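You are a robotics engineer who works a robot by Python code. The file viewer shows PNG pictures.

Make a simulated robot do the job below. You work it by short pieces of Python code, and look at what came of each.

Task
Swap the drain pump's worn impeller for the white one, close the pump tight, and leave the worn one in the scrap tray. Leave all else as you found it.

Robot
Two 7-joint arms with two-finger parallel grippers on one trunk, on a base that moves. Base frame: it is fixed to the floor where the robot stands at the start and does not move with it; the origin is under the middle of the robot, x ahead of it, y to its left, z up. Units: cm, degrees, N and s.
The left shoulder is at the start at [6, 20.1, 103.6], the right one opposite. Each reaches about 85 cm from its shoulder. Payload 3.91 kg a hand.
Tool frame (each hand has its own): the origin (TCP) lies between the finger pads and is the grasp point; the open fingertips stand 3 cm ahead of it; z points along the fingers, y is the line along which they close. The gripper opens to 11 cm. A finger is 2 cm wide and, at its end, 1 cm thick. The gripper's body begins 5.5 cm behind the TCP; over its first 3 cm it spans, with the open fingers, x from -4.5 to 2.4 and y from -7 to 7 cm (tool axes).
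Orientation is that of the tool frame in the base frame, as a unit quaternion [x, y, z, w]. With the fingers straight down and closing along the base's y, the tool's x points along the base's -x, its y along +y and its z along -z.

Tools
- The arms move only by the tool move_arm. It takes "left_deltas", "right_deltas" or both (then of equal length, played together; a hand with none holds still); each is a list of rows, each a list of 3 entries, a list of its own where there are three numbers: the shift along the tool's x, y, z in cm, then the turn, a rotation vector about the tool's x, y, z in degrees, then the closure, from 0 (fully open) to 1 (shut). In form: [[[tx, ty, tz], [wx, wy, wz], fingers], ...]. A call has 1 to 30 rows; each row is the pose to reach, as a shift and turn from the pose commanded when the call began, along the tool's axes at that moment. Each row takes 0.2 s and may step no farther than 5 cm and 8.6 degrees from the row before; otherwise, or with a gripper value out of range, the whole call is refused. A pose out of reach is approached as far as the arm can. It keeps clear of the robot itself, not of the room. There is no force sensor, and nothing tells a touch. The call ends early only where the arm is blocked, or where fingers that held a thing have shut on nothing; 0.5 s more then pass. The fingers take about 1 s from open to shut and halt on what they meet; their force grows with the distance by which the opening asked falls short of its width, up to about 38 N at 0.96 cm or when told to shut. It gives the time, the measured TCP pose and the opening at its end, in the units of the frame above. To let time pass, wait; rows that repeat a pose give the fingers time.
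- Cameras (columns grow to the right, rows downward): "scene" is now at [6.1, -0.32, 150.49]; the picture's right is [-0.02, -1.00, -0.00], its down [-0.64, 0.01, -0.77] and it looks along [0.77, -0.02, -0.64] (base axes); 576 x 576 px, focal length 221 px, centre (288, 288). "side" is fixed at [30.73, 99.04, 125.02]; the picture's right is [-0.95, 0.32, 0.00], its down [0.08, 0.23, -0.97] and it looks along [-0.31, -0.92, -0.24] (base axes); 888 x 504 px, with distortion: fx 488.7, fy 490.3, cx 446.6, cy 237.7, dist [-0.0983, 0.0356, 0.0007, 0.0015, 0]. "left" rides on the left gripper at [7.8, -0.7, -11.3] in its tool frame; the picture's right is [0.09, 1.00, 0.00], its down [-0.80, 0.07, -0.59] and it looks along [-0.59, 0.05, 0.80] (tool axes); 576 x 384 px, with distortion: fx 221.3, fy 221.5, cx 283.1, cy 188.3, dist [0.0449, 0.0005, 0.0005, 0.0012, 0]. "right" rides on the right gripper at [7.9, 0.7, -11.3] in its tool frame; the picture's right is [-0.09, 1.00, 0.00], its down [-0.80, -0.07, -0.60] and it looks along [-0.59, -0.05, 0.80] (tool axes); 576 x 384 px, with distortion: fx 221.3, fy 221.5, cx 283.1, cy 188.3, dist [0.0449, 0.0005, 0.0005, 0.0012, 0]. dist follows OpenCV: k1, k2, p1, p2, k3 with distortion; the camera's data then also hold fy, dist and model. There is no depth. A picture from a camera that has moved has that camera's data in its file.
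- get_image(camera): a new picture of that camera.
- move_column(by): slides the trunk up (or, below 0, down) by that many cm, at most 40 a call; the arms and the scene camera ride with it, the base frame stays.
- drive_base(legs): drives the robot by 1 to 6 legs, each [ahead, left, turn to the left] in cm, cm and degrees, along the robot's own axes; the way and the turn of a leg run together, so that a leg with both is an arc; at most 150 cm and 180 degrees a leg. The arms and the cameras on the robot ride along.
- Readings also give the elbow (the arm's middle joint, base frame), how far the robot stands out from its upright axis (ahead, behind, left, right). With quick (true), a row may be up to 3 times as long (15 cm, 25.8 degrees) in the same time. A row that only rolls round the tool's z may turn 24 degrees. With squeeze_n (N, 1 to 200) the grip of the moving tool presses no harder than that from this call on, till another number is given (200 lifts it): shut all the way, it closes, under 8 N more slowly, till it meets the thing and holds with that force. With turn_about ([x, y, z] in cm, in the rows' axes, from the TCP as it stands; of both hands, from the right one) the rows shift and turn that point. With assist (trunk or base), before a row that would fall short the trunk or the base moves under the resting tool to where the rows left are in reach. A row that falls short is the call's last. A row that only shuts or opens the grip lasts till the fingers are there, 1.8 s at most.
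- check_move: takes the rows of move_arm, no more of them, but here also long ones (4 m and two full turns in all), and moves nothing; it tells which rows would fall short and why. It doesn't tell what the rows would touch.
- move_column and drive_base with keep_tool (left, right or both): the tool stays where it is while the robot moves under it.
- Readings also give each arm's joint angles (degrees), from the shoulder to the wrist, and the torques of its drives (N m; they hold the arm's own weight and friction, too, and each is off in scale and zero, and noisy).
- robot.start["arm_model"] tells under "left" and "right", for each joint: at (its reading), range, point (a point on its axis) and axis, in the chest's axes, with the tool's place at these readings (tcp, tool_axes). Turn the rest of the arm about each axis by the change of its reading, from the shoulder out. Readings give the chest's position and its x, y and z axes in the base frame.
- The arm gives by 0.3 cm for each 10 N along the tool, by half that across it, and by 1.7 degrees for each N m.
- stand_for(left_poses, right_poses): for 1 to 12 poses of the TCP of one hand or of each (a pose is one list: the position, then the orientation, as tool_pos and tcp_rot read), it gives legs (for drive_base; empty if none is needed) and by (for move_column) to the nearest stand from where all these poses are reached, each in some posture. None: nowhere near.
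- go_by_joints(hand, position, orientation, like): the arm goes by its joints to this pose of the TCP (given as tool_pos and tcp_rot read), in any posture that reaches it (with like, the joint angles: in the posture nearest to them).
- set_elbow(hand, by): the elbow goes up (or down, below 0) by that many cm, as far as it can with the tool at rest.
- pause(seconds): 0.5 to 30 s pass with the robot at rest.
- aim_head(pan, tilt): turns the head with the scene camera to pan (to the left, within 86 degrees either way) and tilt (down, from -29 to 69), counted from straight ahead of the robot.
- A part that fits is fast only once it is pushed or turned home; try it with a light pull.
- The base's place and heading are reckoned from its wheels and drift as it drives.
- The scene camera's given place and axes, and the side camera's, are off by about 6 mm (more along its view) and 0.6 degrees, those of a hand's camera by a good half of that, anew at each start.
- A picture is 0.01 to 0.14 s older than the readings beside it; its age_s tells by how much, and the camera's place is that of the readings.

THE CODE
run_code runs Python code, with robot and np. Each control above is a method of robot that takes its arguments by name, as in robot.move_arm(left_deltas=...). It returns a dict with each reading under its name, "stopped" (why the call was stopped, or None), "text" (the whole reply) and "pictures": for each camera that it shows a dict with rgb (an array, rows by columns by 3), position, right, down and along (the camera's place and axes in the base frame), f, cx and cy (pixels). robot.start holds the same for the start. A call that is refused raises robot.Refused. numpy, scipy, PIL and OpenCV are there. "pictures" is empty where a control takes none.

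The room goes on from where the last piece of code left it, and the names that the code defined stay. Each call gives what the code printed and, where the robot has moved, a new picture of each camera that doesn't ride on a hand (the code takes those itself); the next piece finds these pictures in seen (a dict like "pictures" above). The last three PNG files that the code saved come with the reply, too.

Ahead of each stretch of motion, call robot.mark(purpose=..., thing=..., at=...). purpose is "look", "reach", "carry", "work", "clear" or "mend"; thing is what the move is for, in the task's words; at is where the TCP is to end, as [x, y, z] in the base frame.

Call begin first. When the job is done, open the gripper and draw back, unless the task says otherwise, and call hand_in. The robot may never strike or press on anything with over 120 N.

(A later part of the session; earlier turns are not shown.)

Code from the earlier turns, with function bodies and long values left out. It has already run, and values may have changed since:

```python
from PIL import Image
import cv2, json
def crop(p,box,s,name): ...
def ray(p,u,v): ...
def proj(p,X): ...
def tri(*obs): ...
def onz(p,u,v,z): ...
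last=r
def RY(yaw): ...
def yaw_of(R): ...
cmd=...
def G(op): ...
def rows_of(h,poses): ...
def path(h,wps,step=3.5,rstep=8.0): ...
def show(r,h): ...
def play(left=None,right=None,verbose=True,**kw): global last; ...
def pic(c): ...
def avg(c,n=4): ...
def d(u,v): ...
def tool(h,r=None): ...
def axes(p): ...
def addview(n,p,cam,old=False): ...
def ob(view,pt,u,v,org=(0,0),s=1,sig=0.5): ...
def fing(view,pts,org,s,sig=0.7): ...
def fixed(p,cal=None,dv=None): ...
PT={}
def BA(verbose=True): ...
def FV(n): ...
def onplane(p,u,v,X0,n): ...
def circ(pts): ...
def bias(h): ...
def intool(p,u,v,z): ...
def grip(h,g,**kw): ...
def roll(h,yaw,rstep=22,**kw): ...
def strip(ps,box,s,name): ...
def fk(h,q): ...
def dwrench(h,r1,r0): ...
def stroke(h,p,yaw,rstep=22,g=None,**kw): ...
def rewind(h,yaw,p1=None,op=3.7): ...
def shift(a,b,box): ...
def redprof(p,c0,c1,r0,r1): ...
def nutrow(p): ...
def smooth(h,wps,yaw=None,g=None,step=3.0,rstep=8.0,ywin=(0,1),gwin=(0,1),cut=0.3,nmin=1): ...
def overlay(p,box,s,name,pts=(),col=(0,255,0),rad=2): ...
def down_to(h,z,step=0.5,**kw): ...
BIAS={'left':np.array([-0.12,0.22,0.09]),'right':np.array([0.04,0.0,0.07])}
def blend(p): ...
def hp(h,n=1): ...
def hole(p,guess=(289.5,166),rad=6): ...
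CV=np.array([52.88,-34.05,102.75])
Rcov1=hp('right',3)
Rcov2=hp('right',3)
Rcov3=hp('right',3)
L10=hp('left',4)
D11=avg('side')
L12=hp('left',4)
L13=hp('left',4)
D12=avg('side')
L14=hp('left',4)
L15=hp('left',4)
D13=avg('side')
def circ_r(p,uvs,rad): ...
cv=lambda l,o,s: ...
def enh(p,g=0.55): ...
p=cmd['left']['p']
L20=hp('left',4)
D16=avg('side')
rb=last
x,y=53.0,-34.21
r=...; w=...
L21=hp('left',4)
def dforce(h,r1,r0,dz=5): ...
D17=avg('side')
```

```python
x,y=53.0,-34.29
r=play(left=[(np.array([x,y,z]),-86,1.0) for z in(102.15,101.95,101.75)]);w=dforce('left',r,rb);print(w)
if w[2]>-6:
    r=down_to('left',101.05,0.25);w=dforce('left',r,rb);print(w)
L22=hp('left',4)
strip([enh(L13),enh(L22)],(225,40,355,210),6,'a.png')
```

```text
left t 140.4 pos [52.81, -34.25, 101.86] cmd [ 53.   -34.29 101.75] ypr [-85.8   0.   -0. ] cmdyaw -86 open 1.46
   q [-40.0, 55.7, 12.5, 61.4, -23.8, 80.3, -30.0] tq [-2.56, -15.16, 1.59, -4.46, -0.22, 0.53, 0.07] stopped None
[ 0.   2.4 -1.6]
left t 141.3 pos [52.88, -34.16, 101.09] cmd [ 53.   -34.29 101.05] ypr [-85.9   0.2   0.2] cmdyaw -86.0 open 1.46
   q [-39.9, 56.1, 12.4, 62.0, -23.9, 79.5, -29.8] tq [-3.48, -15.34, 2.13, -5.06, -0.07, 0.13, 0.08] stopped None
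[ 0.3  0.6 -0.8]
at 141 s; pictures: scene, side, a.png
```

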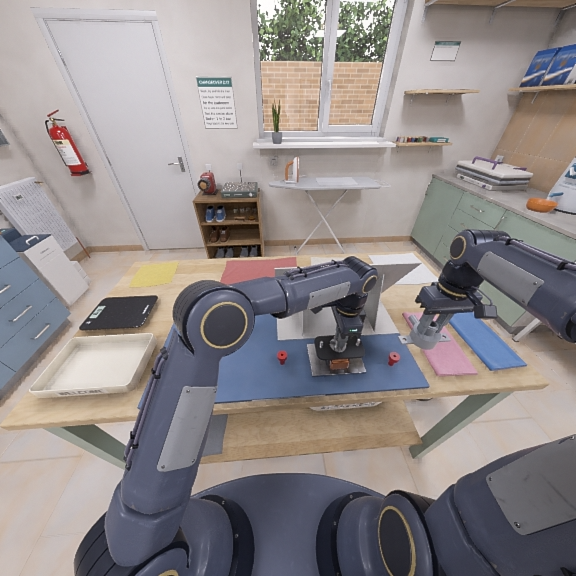

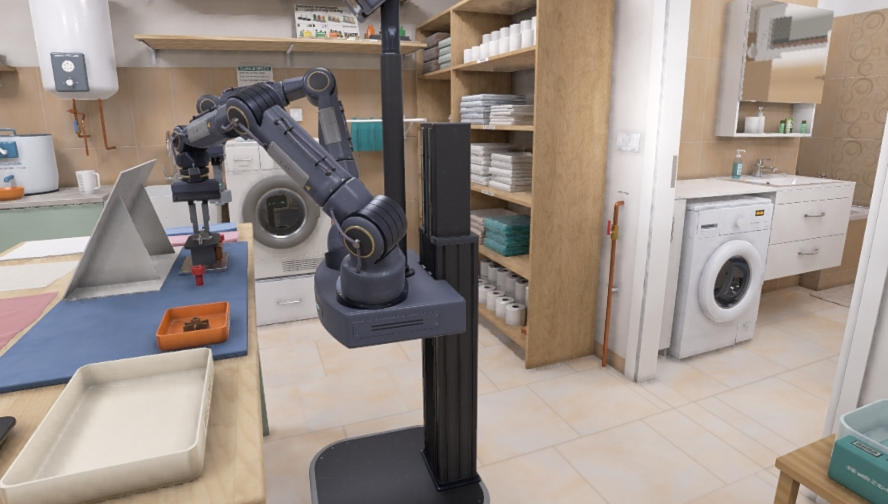

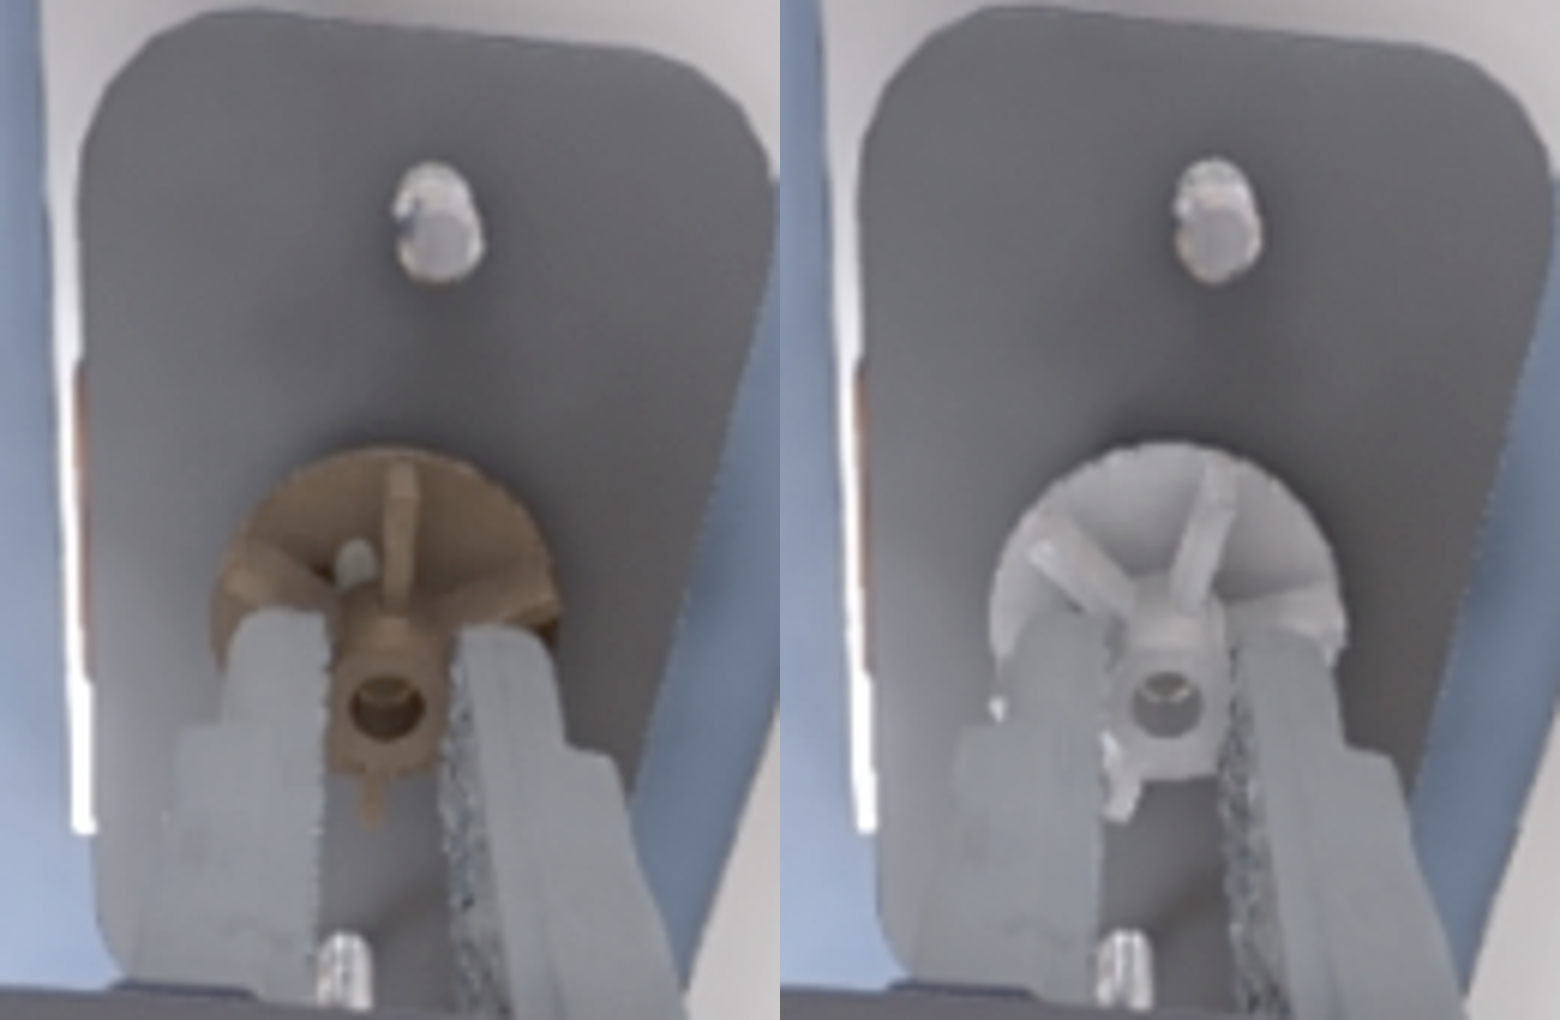

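```python
robot.mark(purpose="work",thing="white impeller",at=[52.9,-34.1,100.7])
rb2=last
r=down_to('left',100.05,0.2);print(dforce('left',r,rb2))
L23=hp('left',4);D18=avg('side')
strip([enh(L12),enh(L22),enh(L23)],(255,105,325,210),8,'a.png')
print(shift(L12,L23,(272,190,296,208)),shift(D12,D18,(172,180,222,225)))
```

```text
left t 142.5 pos [52.84, -34.2, 100.76] cmd [ 53.   -34.29 100.05] ypr [-85.9   0.2   0.1] cmdyaw -86.0 open 1.46
   q [-39.7, 56.3, 12.4, 62.1, -23.9, 79.1, -29.9] tq [-0.88, -8.63, -0.12, -2.07, -0.51, -0.14, 0.02] stopped None
[  2.2   0.1 -13.5]
(array([-0.38,  0.04]), 0.955) (array([-0.06,  0.52]), 0.996)
at 143 s; pictures: scene, side, a.png
```

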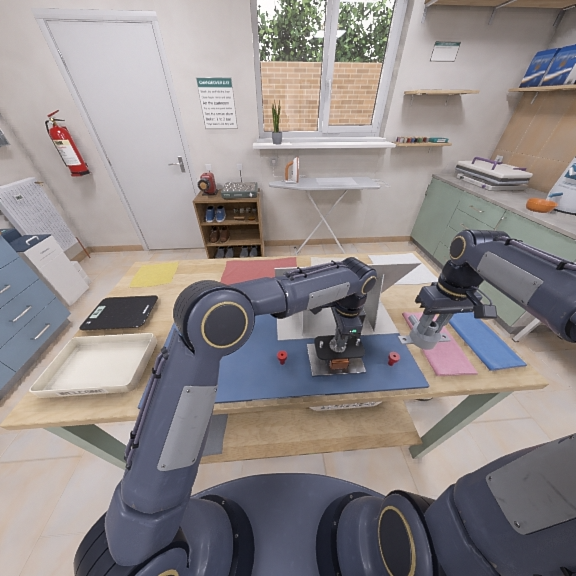

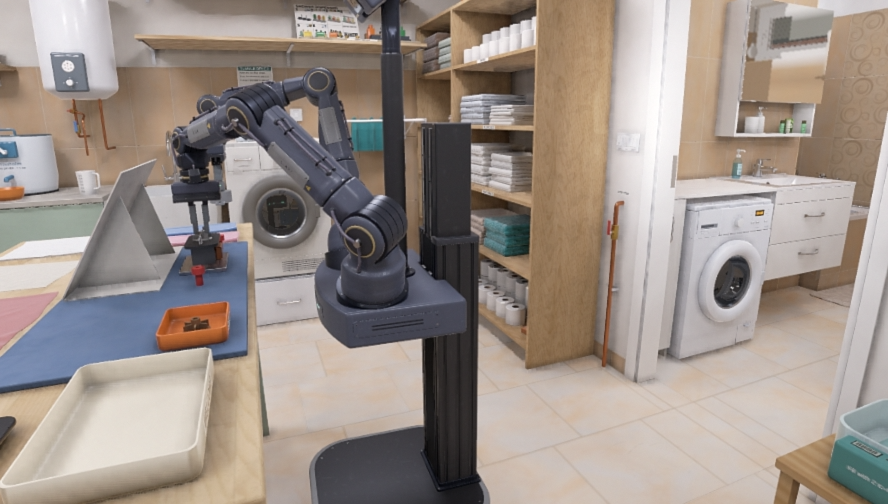

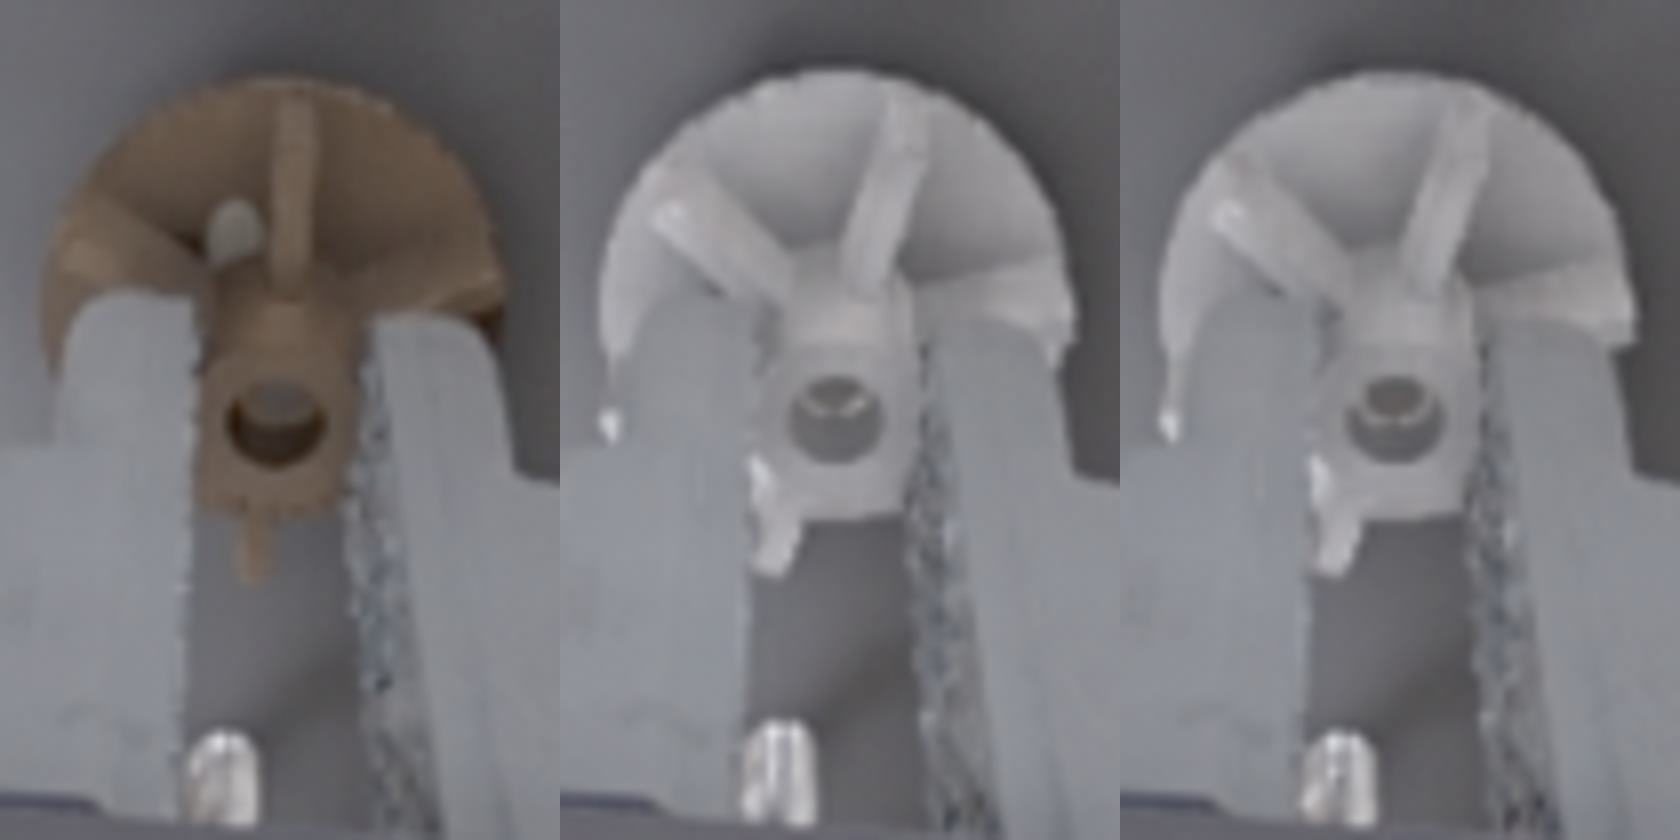

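```python
r=down_to('left',99.6,0.25);print(dforce('left',r,rb2))
L24=hp('left',4);D19=avg('side')
print(shift(L23,L24,(272,190,296,208)),shift(L23,L24,(284,152,295,163)),shift(D18,D19,(172,180,222,225)))
r=down_to('left',100.95,0.3);print(dforce('left',r,rb2))
L25=hp('left',4);D20=avg('side')
print(shift(L23,L25,(272,190,296,208)),shift(L23,L25,(284,152,295,163)),shift(D18,D20,(172,180,222,225)))
strip([enh(L23),enh(L24),enh(L25)],(255,105,325,210),8,'a.png')
```

```text
left t 143.1 pos [52.83, -34.2, 100.75] cmd [ 53.   -34.29  99.6 ] ypr [-85.8   0.1  -0.1] cmdyaw -86.0 open 1.46
   q [-39.7, 56.3, 12.4, 62.2, -24.0, 78.9, -29.8] tq [-1.03, -5.12, -0.66, 0.98, -0.2, -0.13, 0.07] stopped None
[  0.9  -0.5 -21.4]
(array([-0.03, -0.02]), 0.995) (array([-0.02, -0.03]), 0.995) (array([ 0.03, -0.01]), 0.999)
left t 144.4 pos [52.84, -34.02, 100.93] cmd [ 53.   -34.29 100.95] ypr [-85.9   0.2  -0.1] cmdyaw -86.0 open 1.46
   q [-39.8, 56.0, 12.4, 62.3, -23.8, 79.2, -29.9] tq [-3.13, -16.52, 1.71, -5.05, -0.35, 0.61, 0.07] stopped None
[-0.2  2.2  1.9]
(array([-0.05, -0.53]), 0.99) (array([-0.07, -0.11]), 0.952) (array([-0.09, -0.26]), 0.997)
at 144 s; pictures: scene, side, a.png
```

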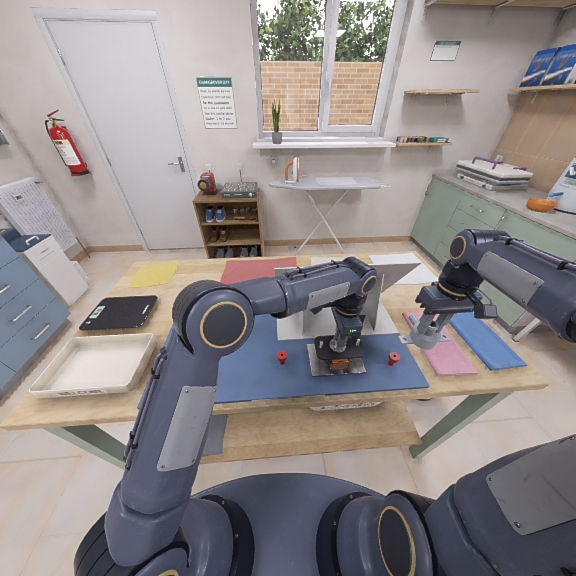

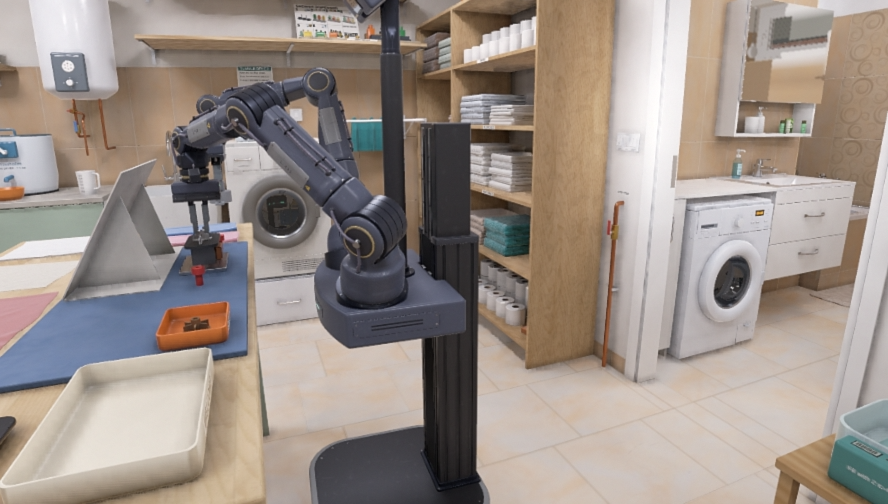

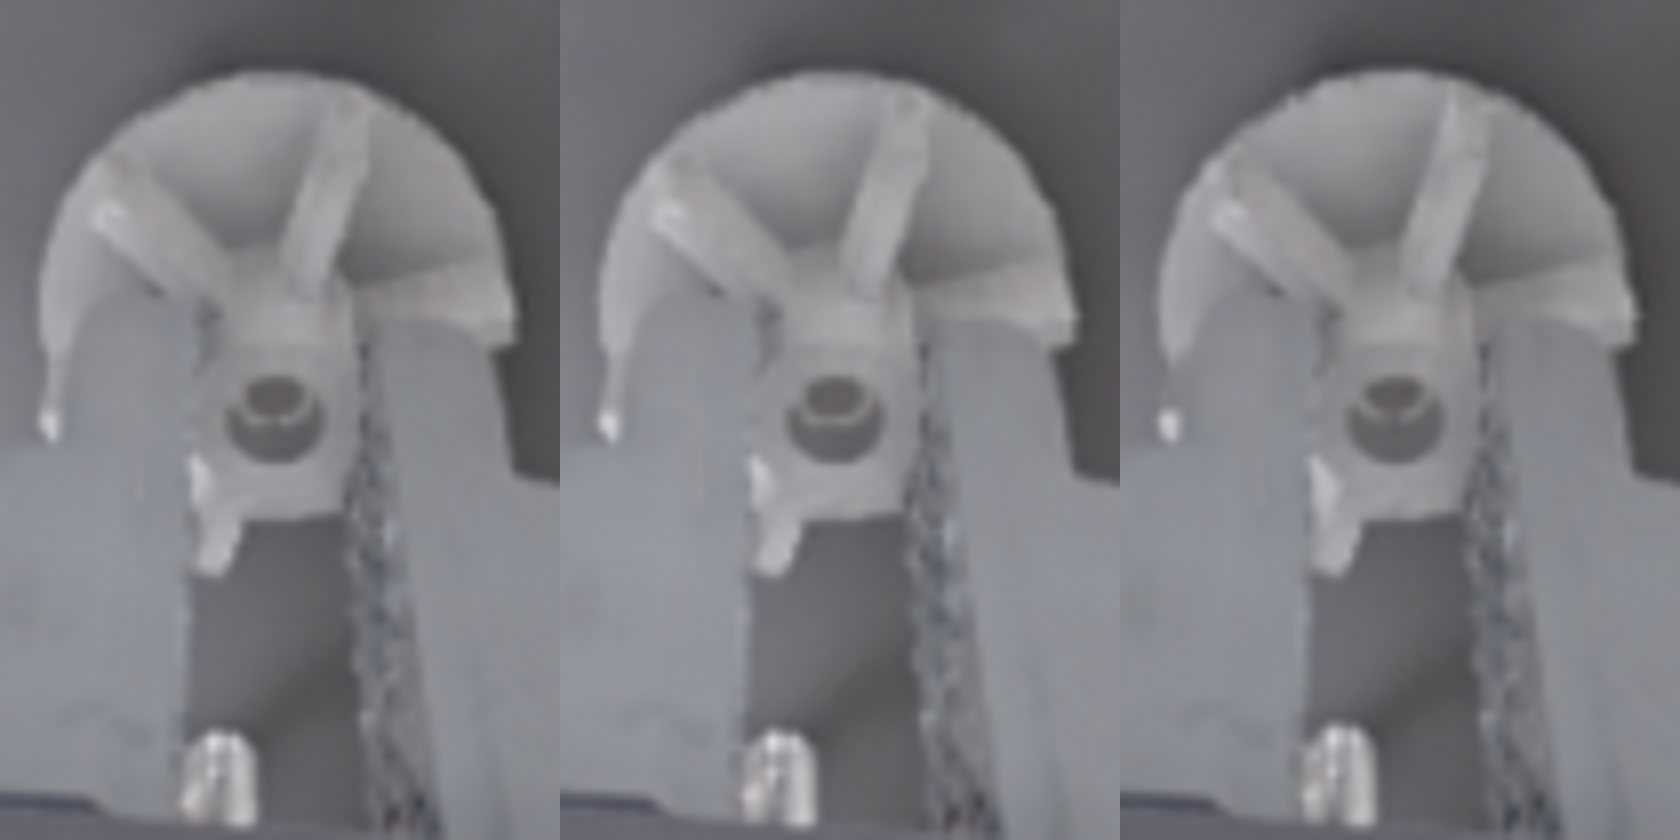

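```python
robot.mark(purpose="work",thing="white impeller",at=[52.9,-34.1,100.7])
x,y=53.0,-34.33
r=play(left=[(np.array([x,y,z]),-86,1.0) for z in(101.4,102.1,102.9,103.0,102.6,102.25,101.9,101.5,101.1)]);w=dforce('left',r,rb2);print(w)
assert w[2]>-6
r=down_to('left',99.7,0.25);print(dforce('left',r,rb2))
L26=hp('left',4);D21=avg('side')
print(shift(L23,L26,(272,190,296,208)),shift(L23,L26,(284,152,295,163)),shift(D18,D21,(172,180,222,225)))
strip([enh(L12),enh(L24),enh(L26)],(255,105,325,210),8,'a.png')
```

```text
left t 146.6 pos [52.81, -34.11, 101.19] cmd [ 53.   -34.33 101.1 ] ypr [-85.9   0.1  -0.1] cmdyaw -86 open 1.46
   q [-39.8, 55.9, 12.3, 62.1, -23.8, 79.3, -29.9] tq [-2.72, -15.09, 1.59, -4.62, -0.23, 0.55, 0.07] stopped None
[-0.3  1.8 -0.5]
left t 148.1 pos [52.85, -34.08, 100.74] cmd [ 53.   -34.33  99.7 ] ypr [-85.9   0.   -0. ] cmdyaw -86.0 open 1.46
   q [-39.8, 56.3, 12.2, 62.2, -23.9, 78.8, -29.9] tq [0.09, -4.72, -0.89, 0.19, -0.49, -0.47, 0.06] stopped None
[  2.8  -0.9 -21.9]
(array([-0.  , -0.02]), 0.99) (array([-0.02,  0.01]), 0.988) (array([ 0.1, -0. ]), 0.998)
at 148 s; pictures: scene, side, a.png
```

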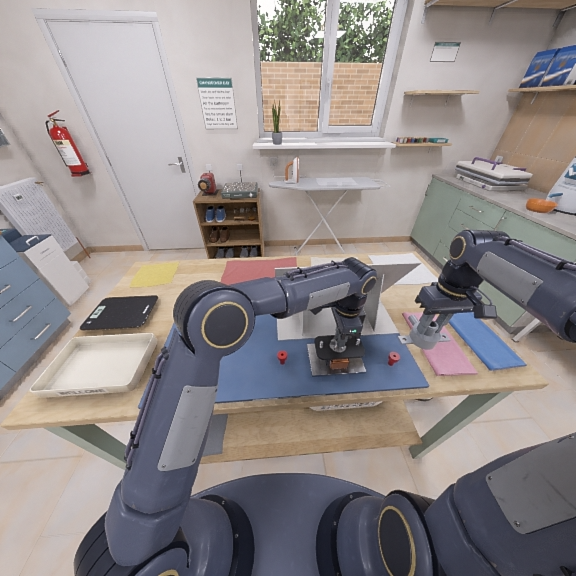

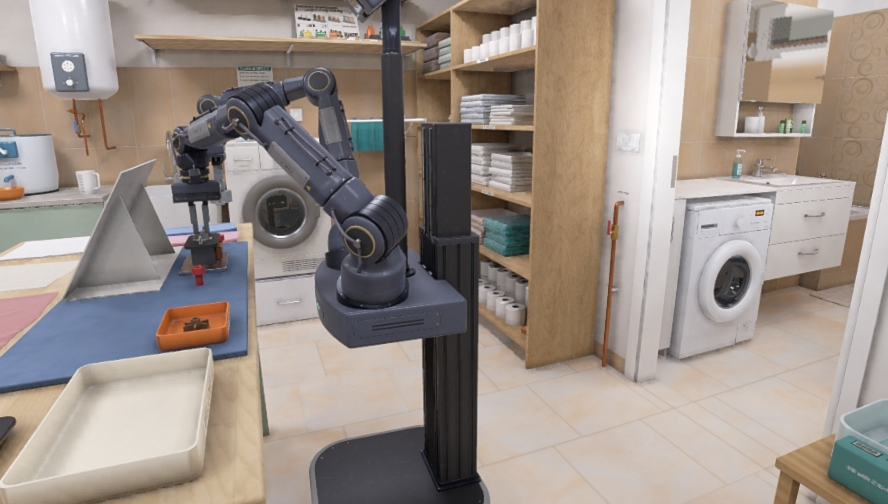

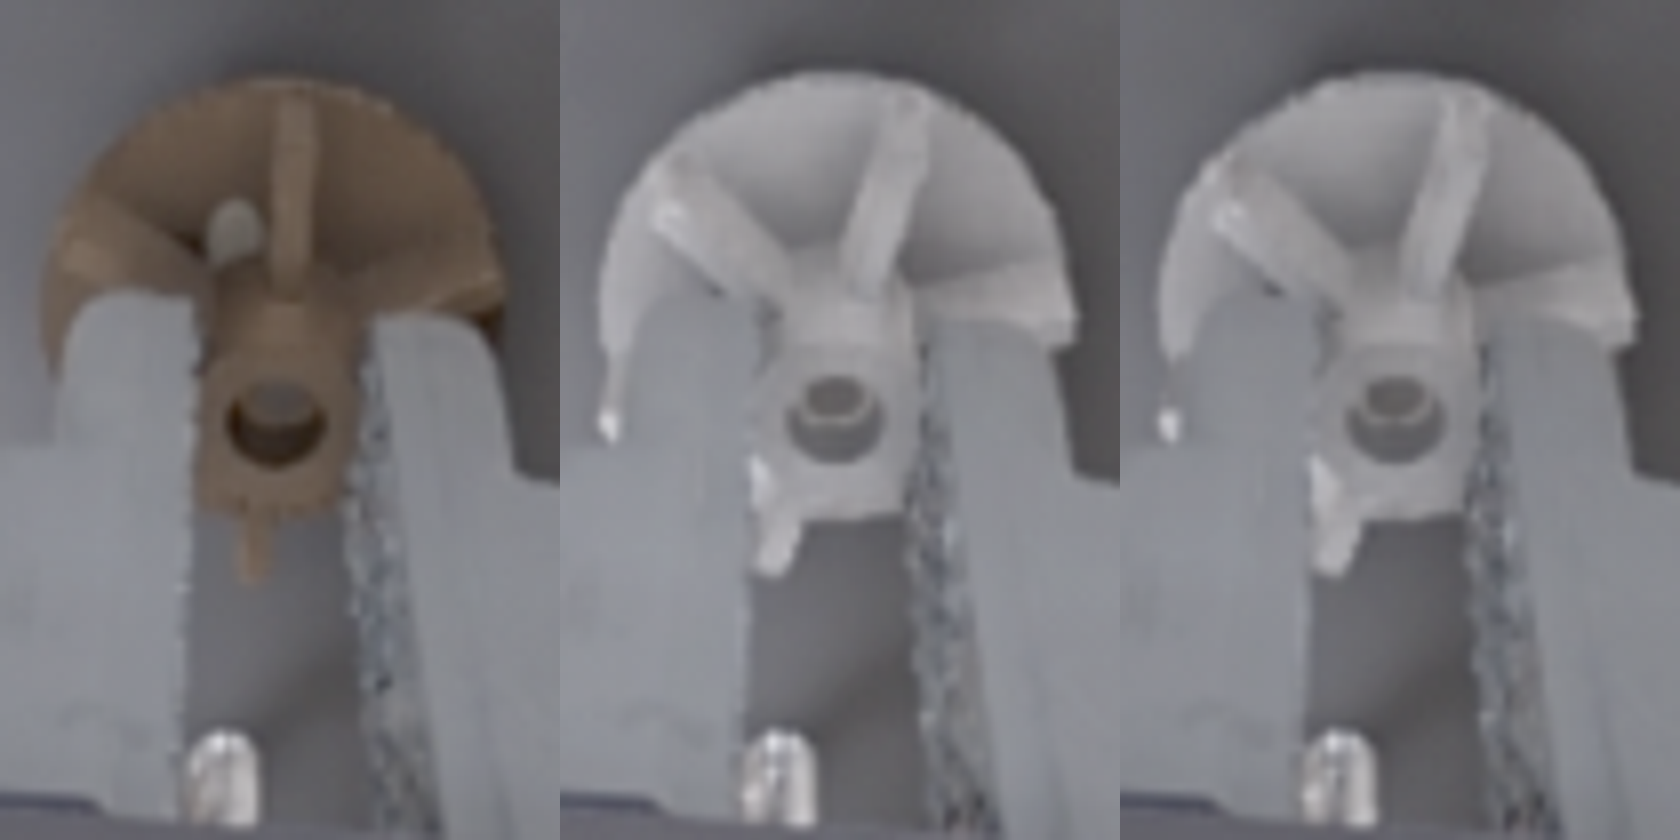

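```python
robot.mark(purpose="clear",thing="white impeller",at=[52.9,-34.1,104.5])
p=np.array([x,y,100.72])
play(left=[(p-[0,0,0.4],-86,1.0),(p,-86,1.0),(p,-86,G(3.4))]+[(np.array([53.02,-34.25,z]),-86,G(o)) for z,o in((102,3.8),(104.5,4.6))])
L27=hp('left',4);D22=avg('side')
strip([enh(L10),enh(L27)],(250,95,330,205),8,'a.png');strip([D11,D22],(175,215,230,260),13,'b.png')
robot.mark(purpose="reach",thing="left red nut of the pump",at=[52,-15,102])
play(left=smooth('left',[(52.5,-31,106),(52,-15,105),(52,-15,102)],yaw=40,g=G(5),step=3.5))
robot.mark(purpose="carry",thing="pump cover",at=list(CV))
r=play(right=smooth('right',[(52.88,-34.05,109.2),(52.88,-34.05,107.5)],step=3.5))
Rcov4=hp('right',4)
Image.fromarray(np.vstack([np.array(Image.fromarray(p['rgb']).crop((180,30,400,200)).resize((990,765),Image.BICUBIC)) for p in(Rcov3,Rcov4)])).save('c.png')
```

```text
left t 150.0 pos [52.98, -34.06, 104.62] cmd [ 53.02 -34.25 104.5 ] ypr [-85.9   0.1   0.2] cmdyaw -86 open 4.53
   q [-40.8, 54.9, 12.6, 57.6, -23.2, 84.9, -30.9] tq [-4.13, -15.08, 2.34, -5.73, 0.1, 0.09, 0.05] stopped None
left t 153.7 pos [51.73, -14.69, 102.14] cmd [ 52. -15. 102.] ypr [40.   0.1  0.1] cmdyaw 40.0 open 4.87
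   q [-42.4, 31.7, -16.9, 91.6, -9.7, 67.5, 71.6] tq [-2.82, -9.43, 1.6, -5.64, 0.21, 0.1, 0.01] stopped None
right t 155.8 pos [52.63, -33.78, 107.53] cmd [ 52.88 -34.05 107.5 ] ypr [ 3.6  0.2 -0. ] cmdyaw 3.7 open 2.92
   q [-9.5, 19.3, 11.6, 90.5, -23.2, 78.9, 23.5] tq [-4.16, -9.86, 2.57, -6.16, 0.0, -0.07, 0.02] stopped None
at 156 s; pictures: scene, side, a.png, b.png, c.png
```

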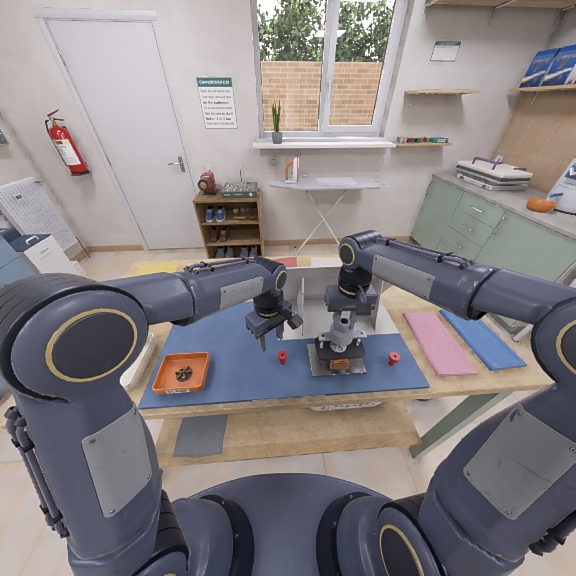

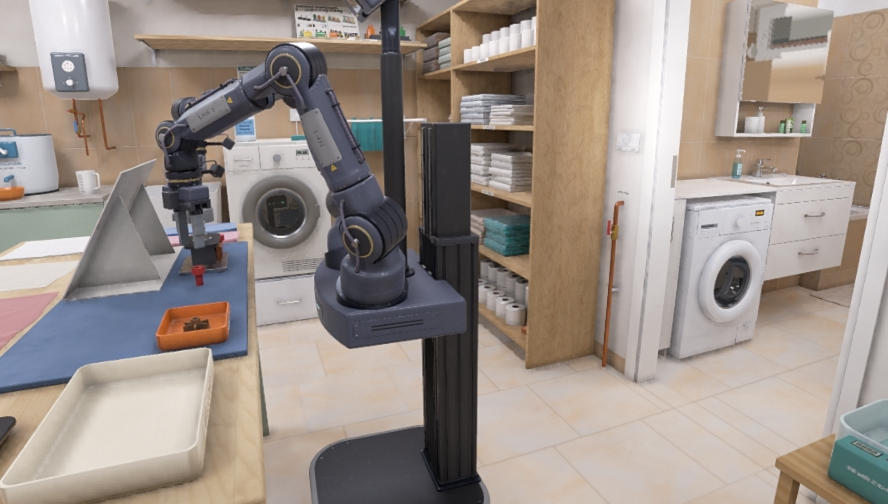

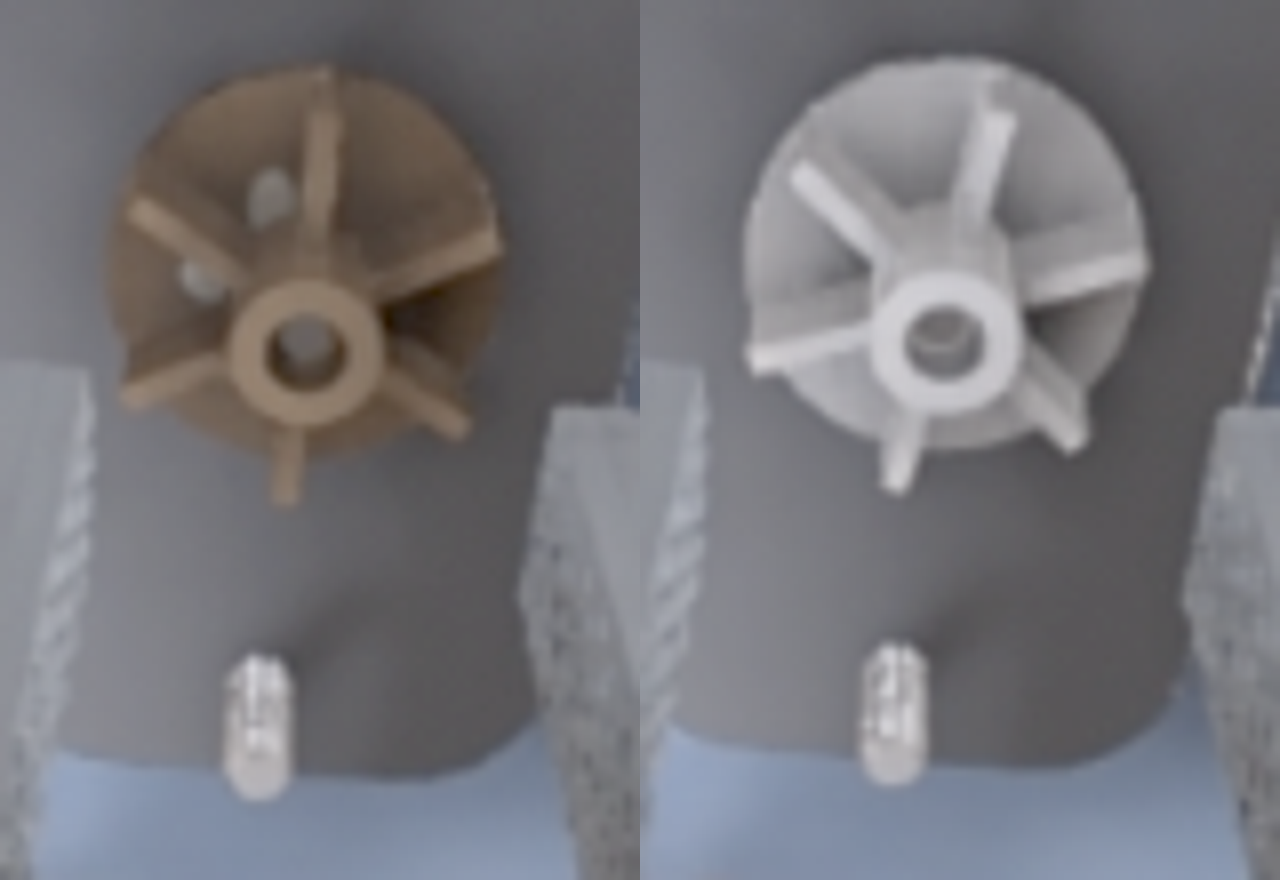

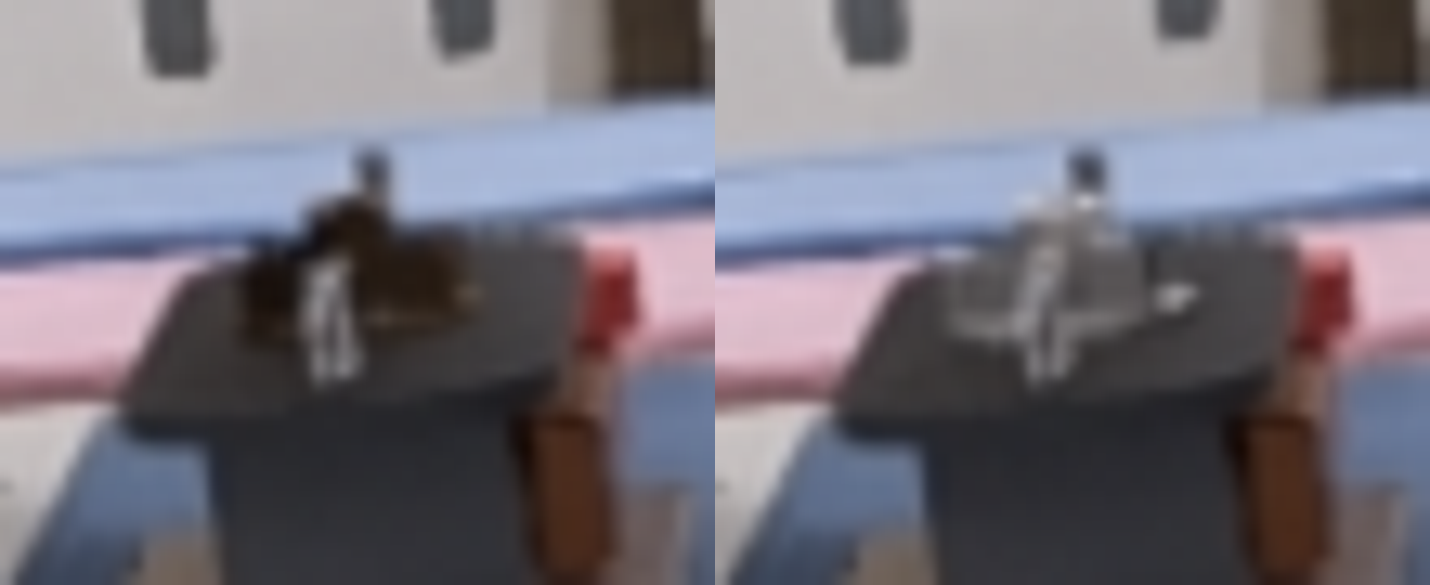

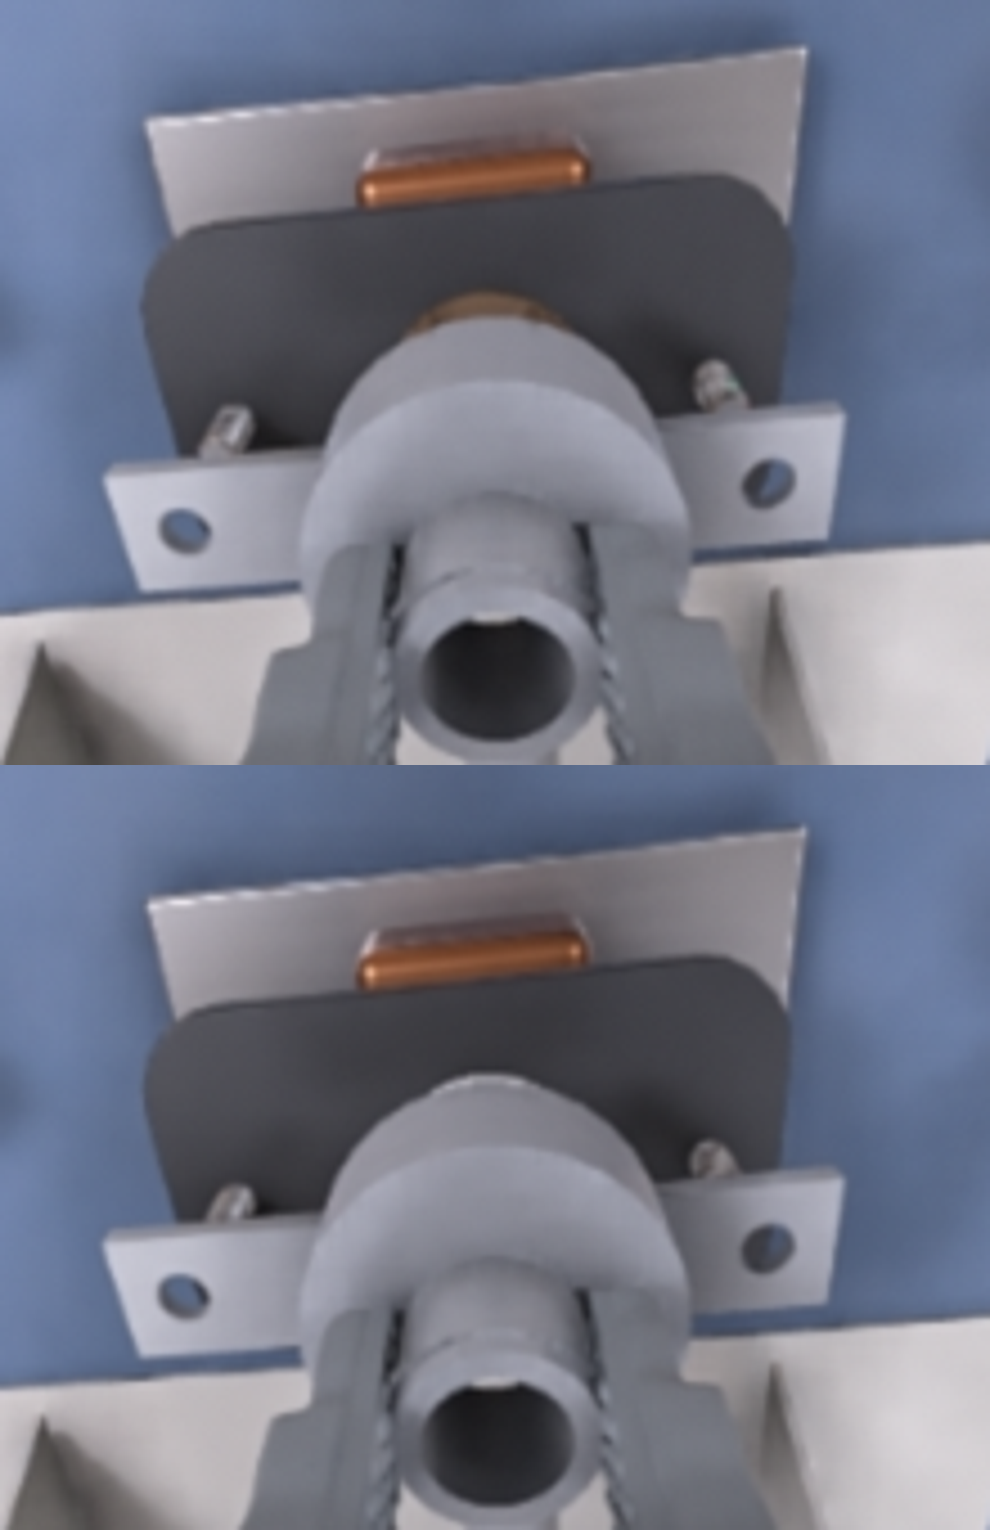

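```python
def ortho(F,X,half=1.3,n=52):
    g=(np.arange(n)+.5)/n*2*half-half;A,B=np.meshgrid(g,g);Pw=np.stack([X[0]+A,X[1]+B,np.full_like(A,X[2])],-1).reshape(-1,3)
    uv=(proj(F,Pw)-0.5).reshape(n,n,2).astype(np.float32)
    return cv2.remap(cv2.cvtColor(F['rgb'],cv2.COLOR_RGB2GRAY).astype(np.float32),uv[...,0],uv[...,1],cv2.INTER_CUBIC)
def nomview(p):
    q=dict(p);q['T']=(p['cmd'][0]+BIAS[p['h']],RY(p['cmd'][1]));return fixed(q)
def drift(ref,cur,pts,verbose=True):
    """how far the hand really is from its commanded place, relative to the reference picture"""
    A,B=nomview(ref),nomview(cur);M=[];b=[]
    for X in pts:
        X=np.array(X,float);a=ortho(A,X,0.9,36);c=ortho(B,X,1.7,68)
        m=cv2.matchTemplate(c,a,cv2.TM_CCOEFF_NORMED);_,mx,_,loc=cv2.minMaxLoc(m)
        try: cc,W=cv2.findTransformECC(a,c,np.array([[1,0,loc[0]],[0,1,loc[1]]],np.float32),cv2.MOTION_TRANSLATION,(3,100,1e-6),None,1)
        except cv2.error: continue
        s=(W[:,2]-16)*0.05;k=(X-B['position'])[:2]/(B['position'][2]-X[2]);q=(X-B['T'][0])[:2]
        if verbose: print('   ',X.round(1),s.round(3),round(cc,3))
        if cc>0.85: M+=[[-1,0,-k[0],q[1]*np.pi/180],[0,-1,-k[1],-q[0]*np.pi/180]];b+=list(s)
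    M+=[[0,0,0.15,0],[0,0,0,0.05]];b+=[0,0]
    return np.linalg.lstsq(np.array(M),np.array(b),rcond=None)[0].round(3)
N1=nomview(Rcov1)
FP=[onz(N1,180+u/5,60+v/5,z) for u,v,z in[(100,22,90.15),(112,202,95.95),(930,130,95.95),(390,125,94.3),(672,98,94.3)]]+[PT['pFL']]
print(drift(Rcov1,Rcov2,FP));print(drift(Rcov1,Rcov3,FP));print(drift(Rcov1,Rcov4,FP))
print('in hand',shift(Rcov3,Rcov4,(200,138,235,165)),shift(Rcov3,Rcov4,(338,126,372,153)))
```

```text
[ 48.1 -42.2  90.2] [-0.019  0.023] 0.992
    [ 49.7 -40.6  96. ] [ 0.058 -0.071] 0.99
    [ 49.  -28.4  96. ] [0.053 0.126] 0.995
    [ 49.1 -36.5  94.3] [0.005 0.031] 0.981
    [ 48.8 -32.   94.3] [-0.005  0.045] 0.967
    [ 46.9 -26.5  90.2] [-0.026  0.017] 0.985
[ 0.015 -0.031 -0.153 -0.02 ]
    [ 48.1 -42.2  90.2] [-0.137 -0.062] 0.993
    [ 49.7 -40.6  96. ] [ 0.071 -0.374] 0.957
    [ 49.  -28.4  96. ] [0.129 0.268] 0.961
    [ 49.1 -36.5  94.3] [-0.113 -0.059] 0.954
    [ 48.8 -32.   94.3] [-0.118 -0.067] 0.913
    [ 46.9 -26.5  90.2] [-0.148 -0.079] 0.975
[ 0.13   0.065 -0.537  0.095]
    [ 48.1 -42.2  90.2] [ 0.183 -0.095] 0.992
    [ 49.7 -40.6  96. ] [ 0.395 -0.409] 0.955
    [ 49.  -28.4  96. ] [0.431 0.275] 0.951
    [ 49.1 -36.5  94.3] [ 0.211 -0.086] 0.953
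    [ 48.8 -32.   94.3] [ 0.197 -0.071] 0.943
    [ 46.9 -26.5  90.2] [ 0.181 -0.046] 0.974
[-0.176  0.075 -0.624  0.097]
in hand (array([-0.12,  0.62]), 0.951) (array([-0.21,  0.12]), 0.978)
at 156 s; pictures: none, as the robot has not moved
```

```python
FP=[FP[0],FP[3],FP[4],FP[5]]
p=np.array([53.05,-34.12,105.35])
rb=play(right=[(p+[0,0,dz],3.7,1.0) for dz in(1.4,0.6,0)])
Rcov5=hp('right',4);d=drift(Rcov1,Rcov5,FP);print(d)
crop(Rcov5,(180,60,400,200),7,'a.png')
```

```text
right t 156.9 pos [53.05, -34.02, 105.41] cmd [ 53.05 -34.12 105.35] ypr [ 3.6  0.2 -0. ] cmdyaw 3.7 open 2.92
   q [-8.7, 20.8, 11.0, 92.3, -23.8, 75.5, 23.5] tq [-4.07, -11.23, 2.62, -5.51, -0.01, 0.07, -0.01] stopped None
    [ 48.1 -42.2  90.2] [-0.126 -0.101] 0.994
    [ 49.1 -36.5  94.3] [-0.103 -0.064] 0.959
    [ 48.8 -32.   94.3] [-0.125 -0.073] 0.919
    [ 46.9 -26.5  90.2] [-0.128 -0.072] 0.981
[ 0.125  0.075 -0.038 -0.03 ]
at 157 s; pictures: scene, side, a.png
```

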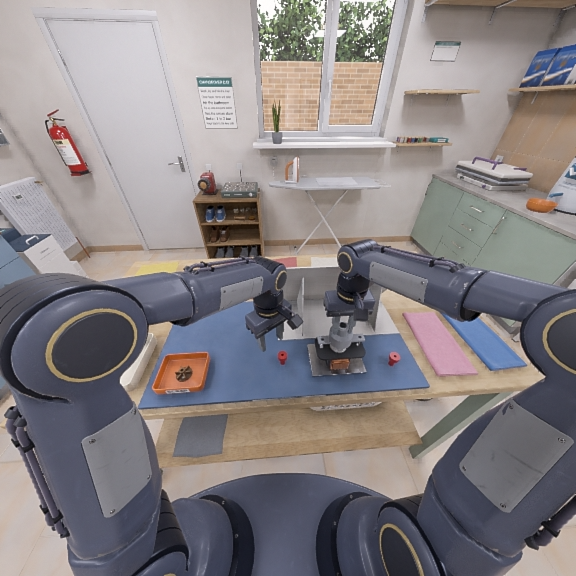

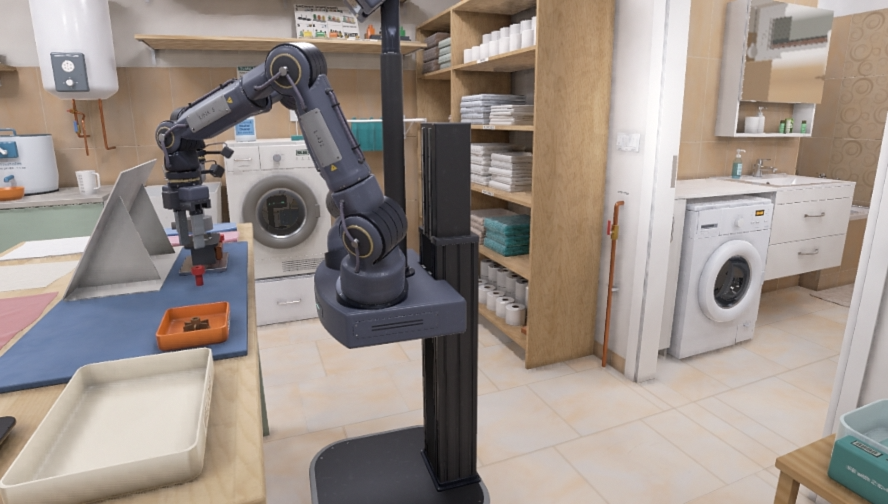

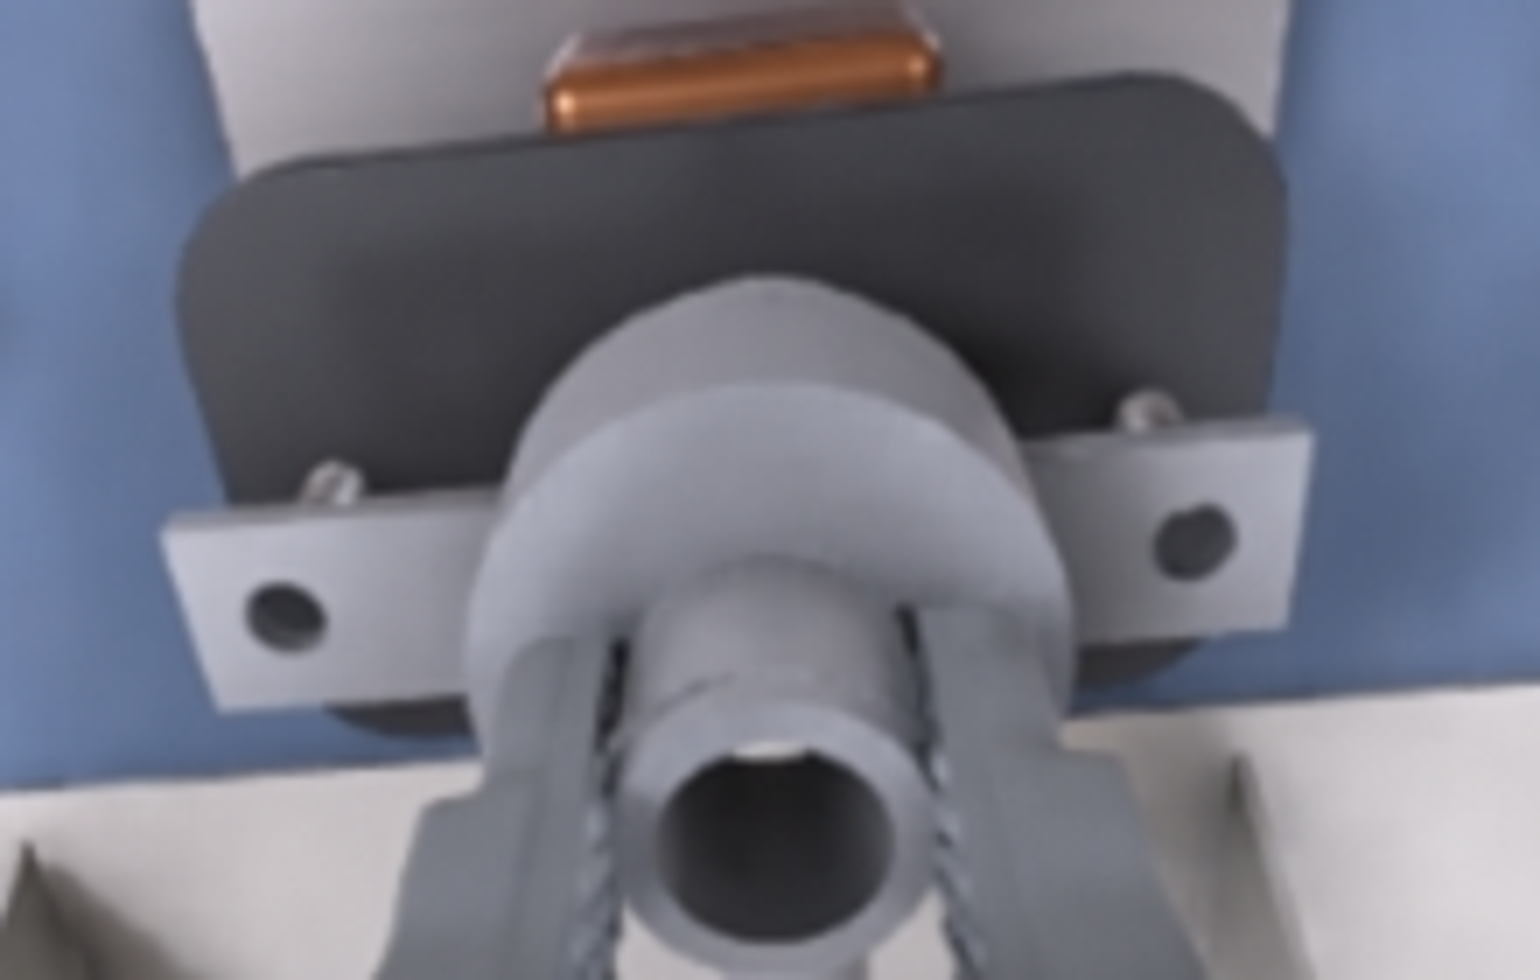

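```python
r=play(right=[(np.array([52.8,-34.12,105.1]),3.7,1.0)])
Rcov6=hp('right',3);d=drift(Rcov1,Rcov6,FP,False);e=cmd['right']['p'][:2]+d[:2]-CV[:2];print(d,e)
if np.abs(e).max()<0.16:
    xy=cmd['right']['p'][:2]-0.7*e
    r=play(right=[(np.r_[xy,z],3.7,1.0) for z in(104.95,104.75,104.5)]);w=dforce('right',r,rb,6.5);print(w)
    if w[2]>-5:
        r=down_to('right',103.1,0.4);w=dforce('right',r,rb,6.5);print(w)
Rcov7=hp('right',3);print(drift(Rcov1,Rcov7,FP,False))
crop(Rcov7,(180,60,400,200),7,'a.png')
```

```text
right t 157.4 pos [52.8, -33.93, 105.19] cmd [ 52.8  -34.12 105.1 ] ypr [ 3.6  0.2 -0.1] cmdyaw 3.7 open 2.92
   q [-8.6, 20.5, 11.0, 93.3, -23.8, 74.8, 23.7] tq [-3.66, -10.8, 2.53, -5.63, 0.07, 0.0, -0.04] stopped None
[ 0.077  0.083 -0.063 -0.002] [-0.003  0.013]
right t 158.3 pos [52.74, -33.99, 104.58] cmd [ 52.8  -34.13 104.5 ] ypr [ 3.6  0.2 -0. ] cmdyaw 3.7 open 2.92
   q [-8.5, 20.9, 10.8, 93.9, -23.9, 73.8, 23.8] tq [-3.69, -10.58, 2.54, -5.4, -0.04, -0.05, -0.02] stopped None
[ 0.5  0.1 -1.4]
right t 159.4 pos [52.87, -34.12, 103.08] cmd [ 52.8  -34.13 103.1 ] ypr [ 3.6  0.2 -0. ] cmdyaw 3.7 open 2.92
   q [-8.1, 21.5, 10.5, 95.6, -24.3, 71.5, 24.1] tq [-3.8, -10.87, 2.57, -5.44, -0.06, -0.04, 0.02] stopped None
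[ 0.5  0.  -1. ]
[ 0.03   0.072  0.034 -0.024]
at 159 s; pictures: scene, side, a.png
```

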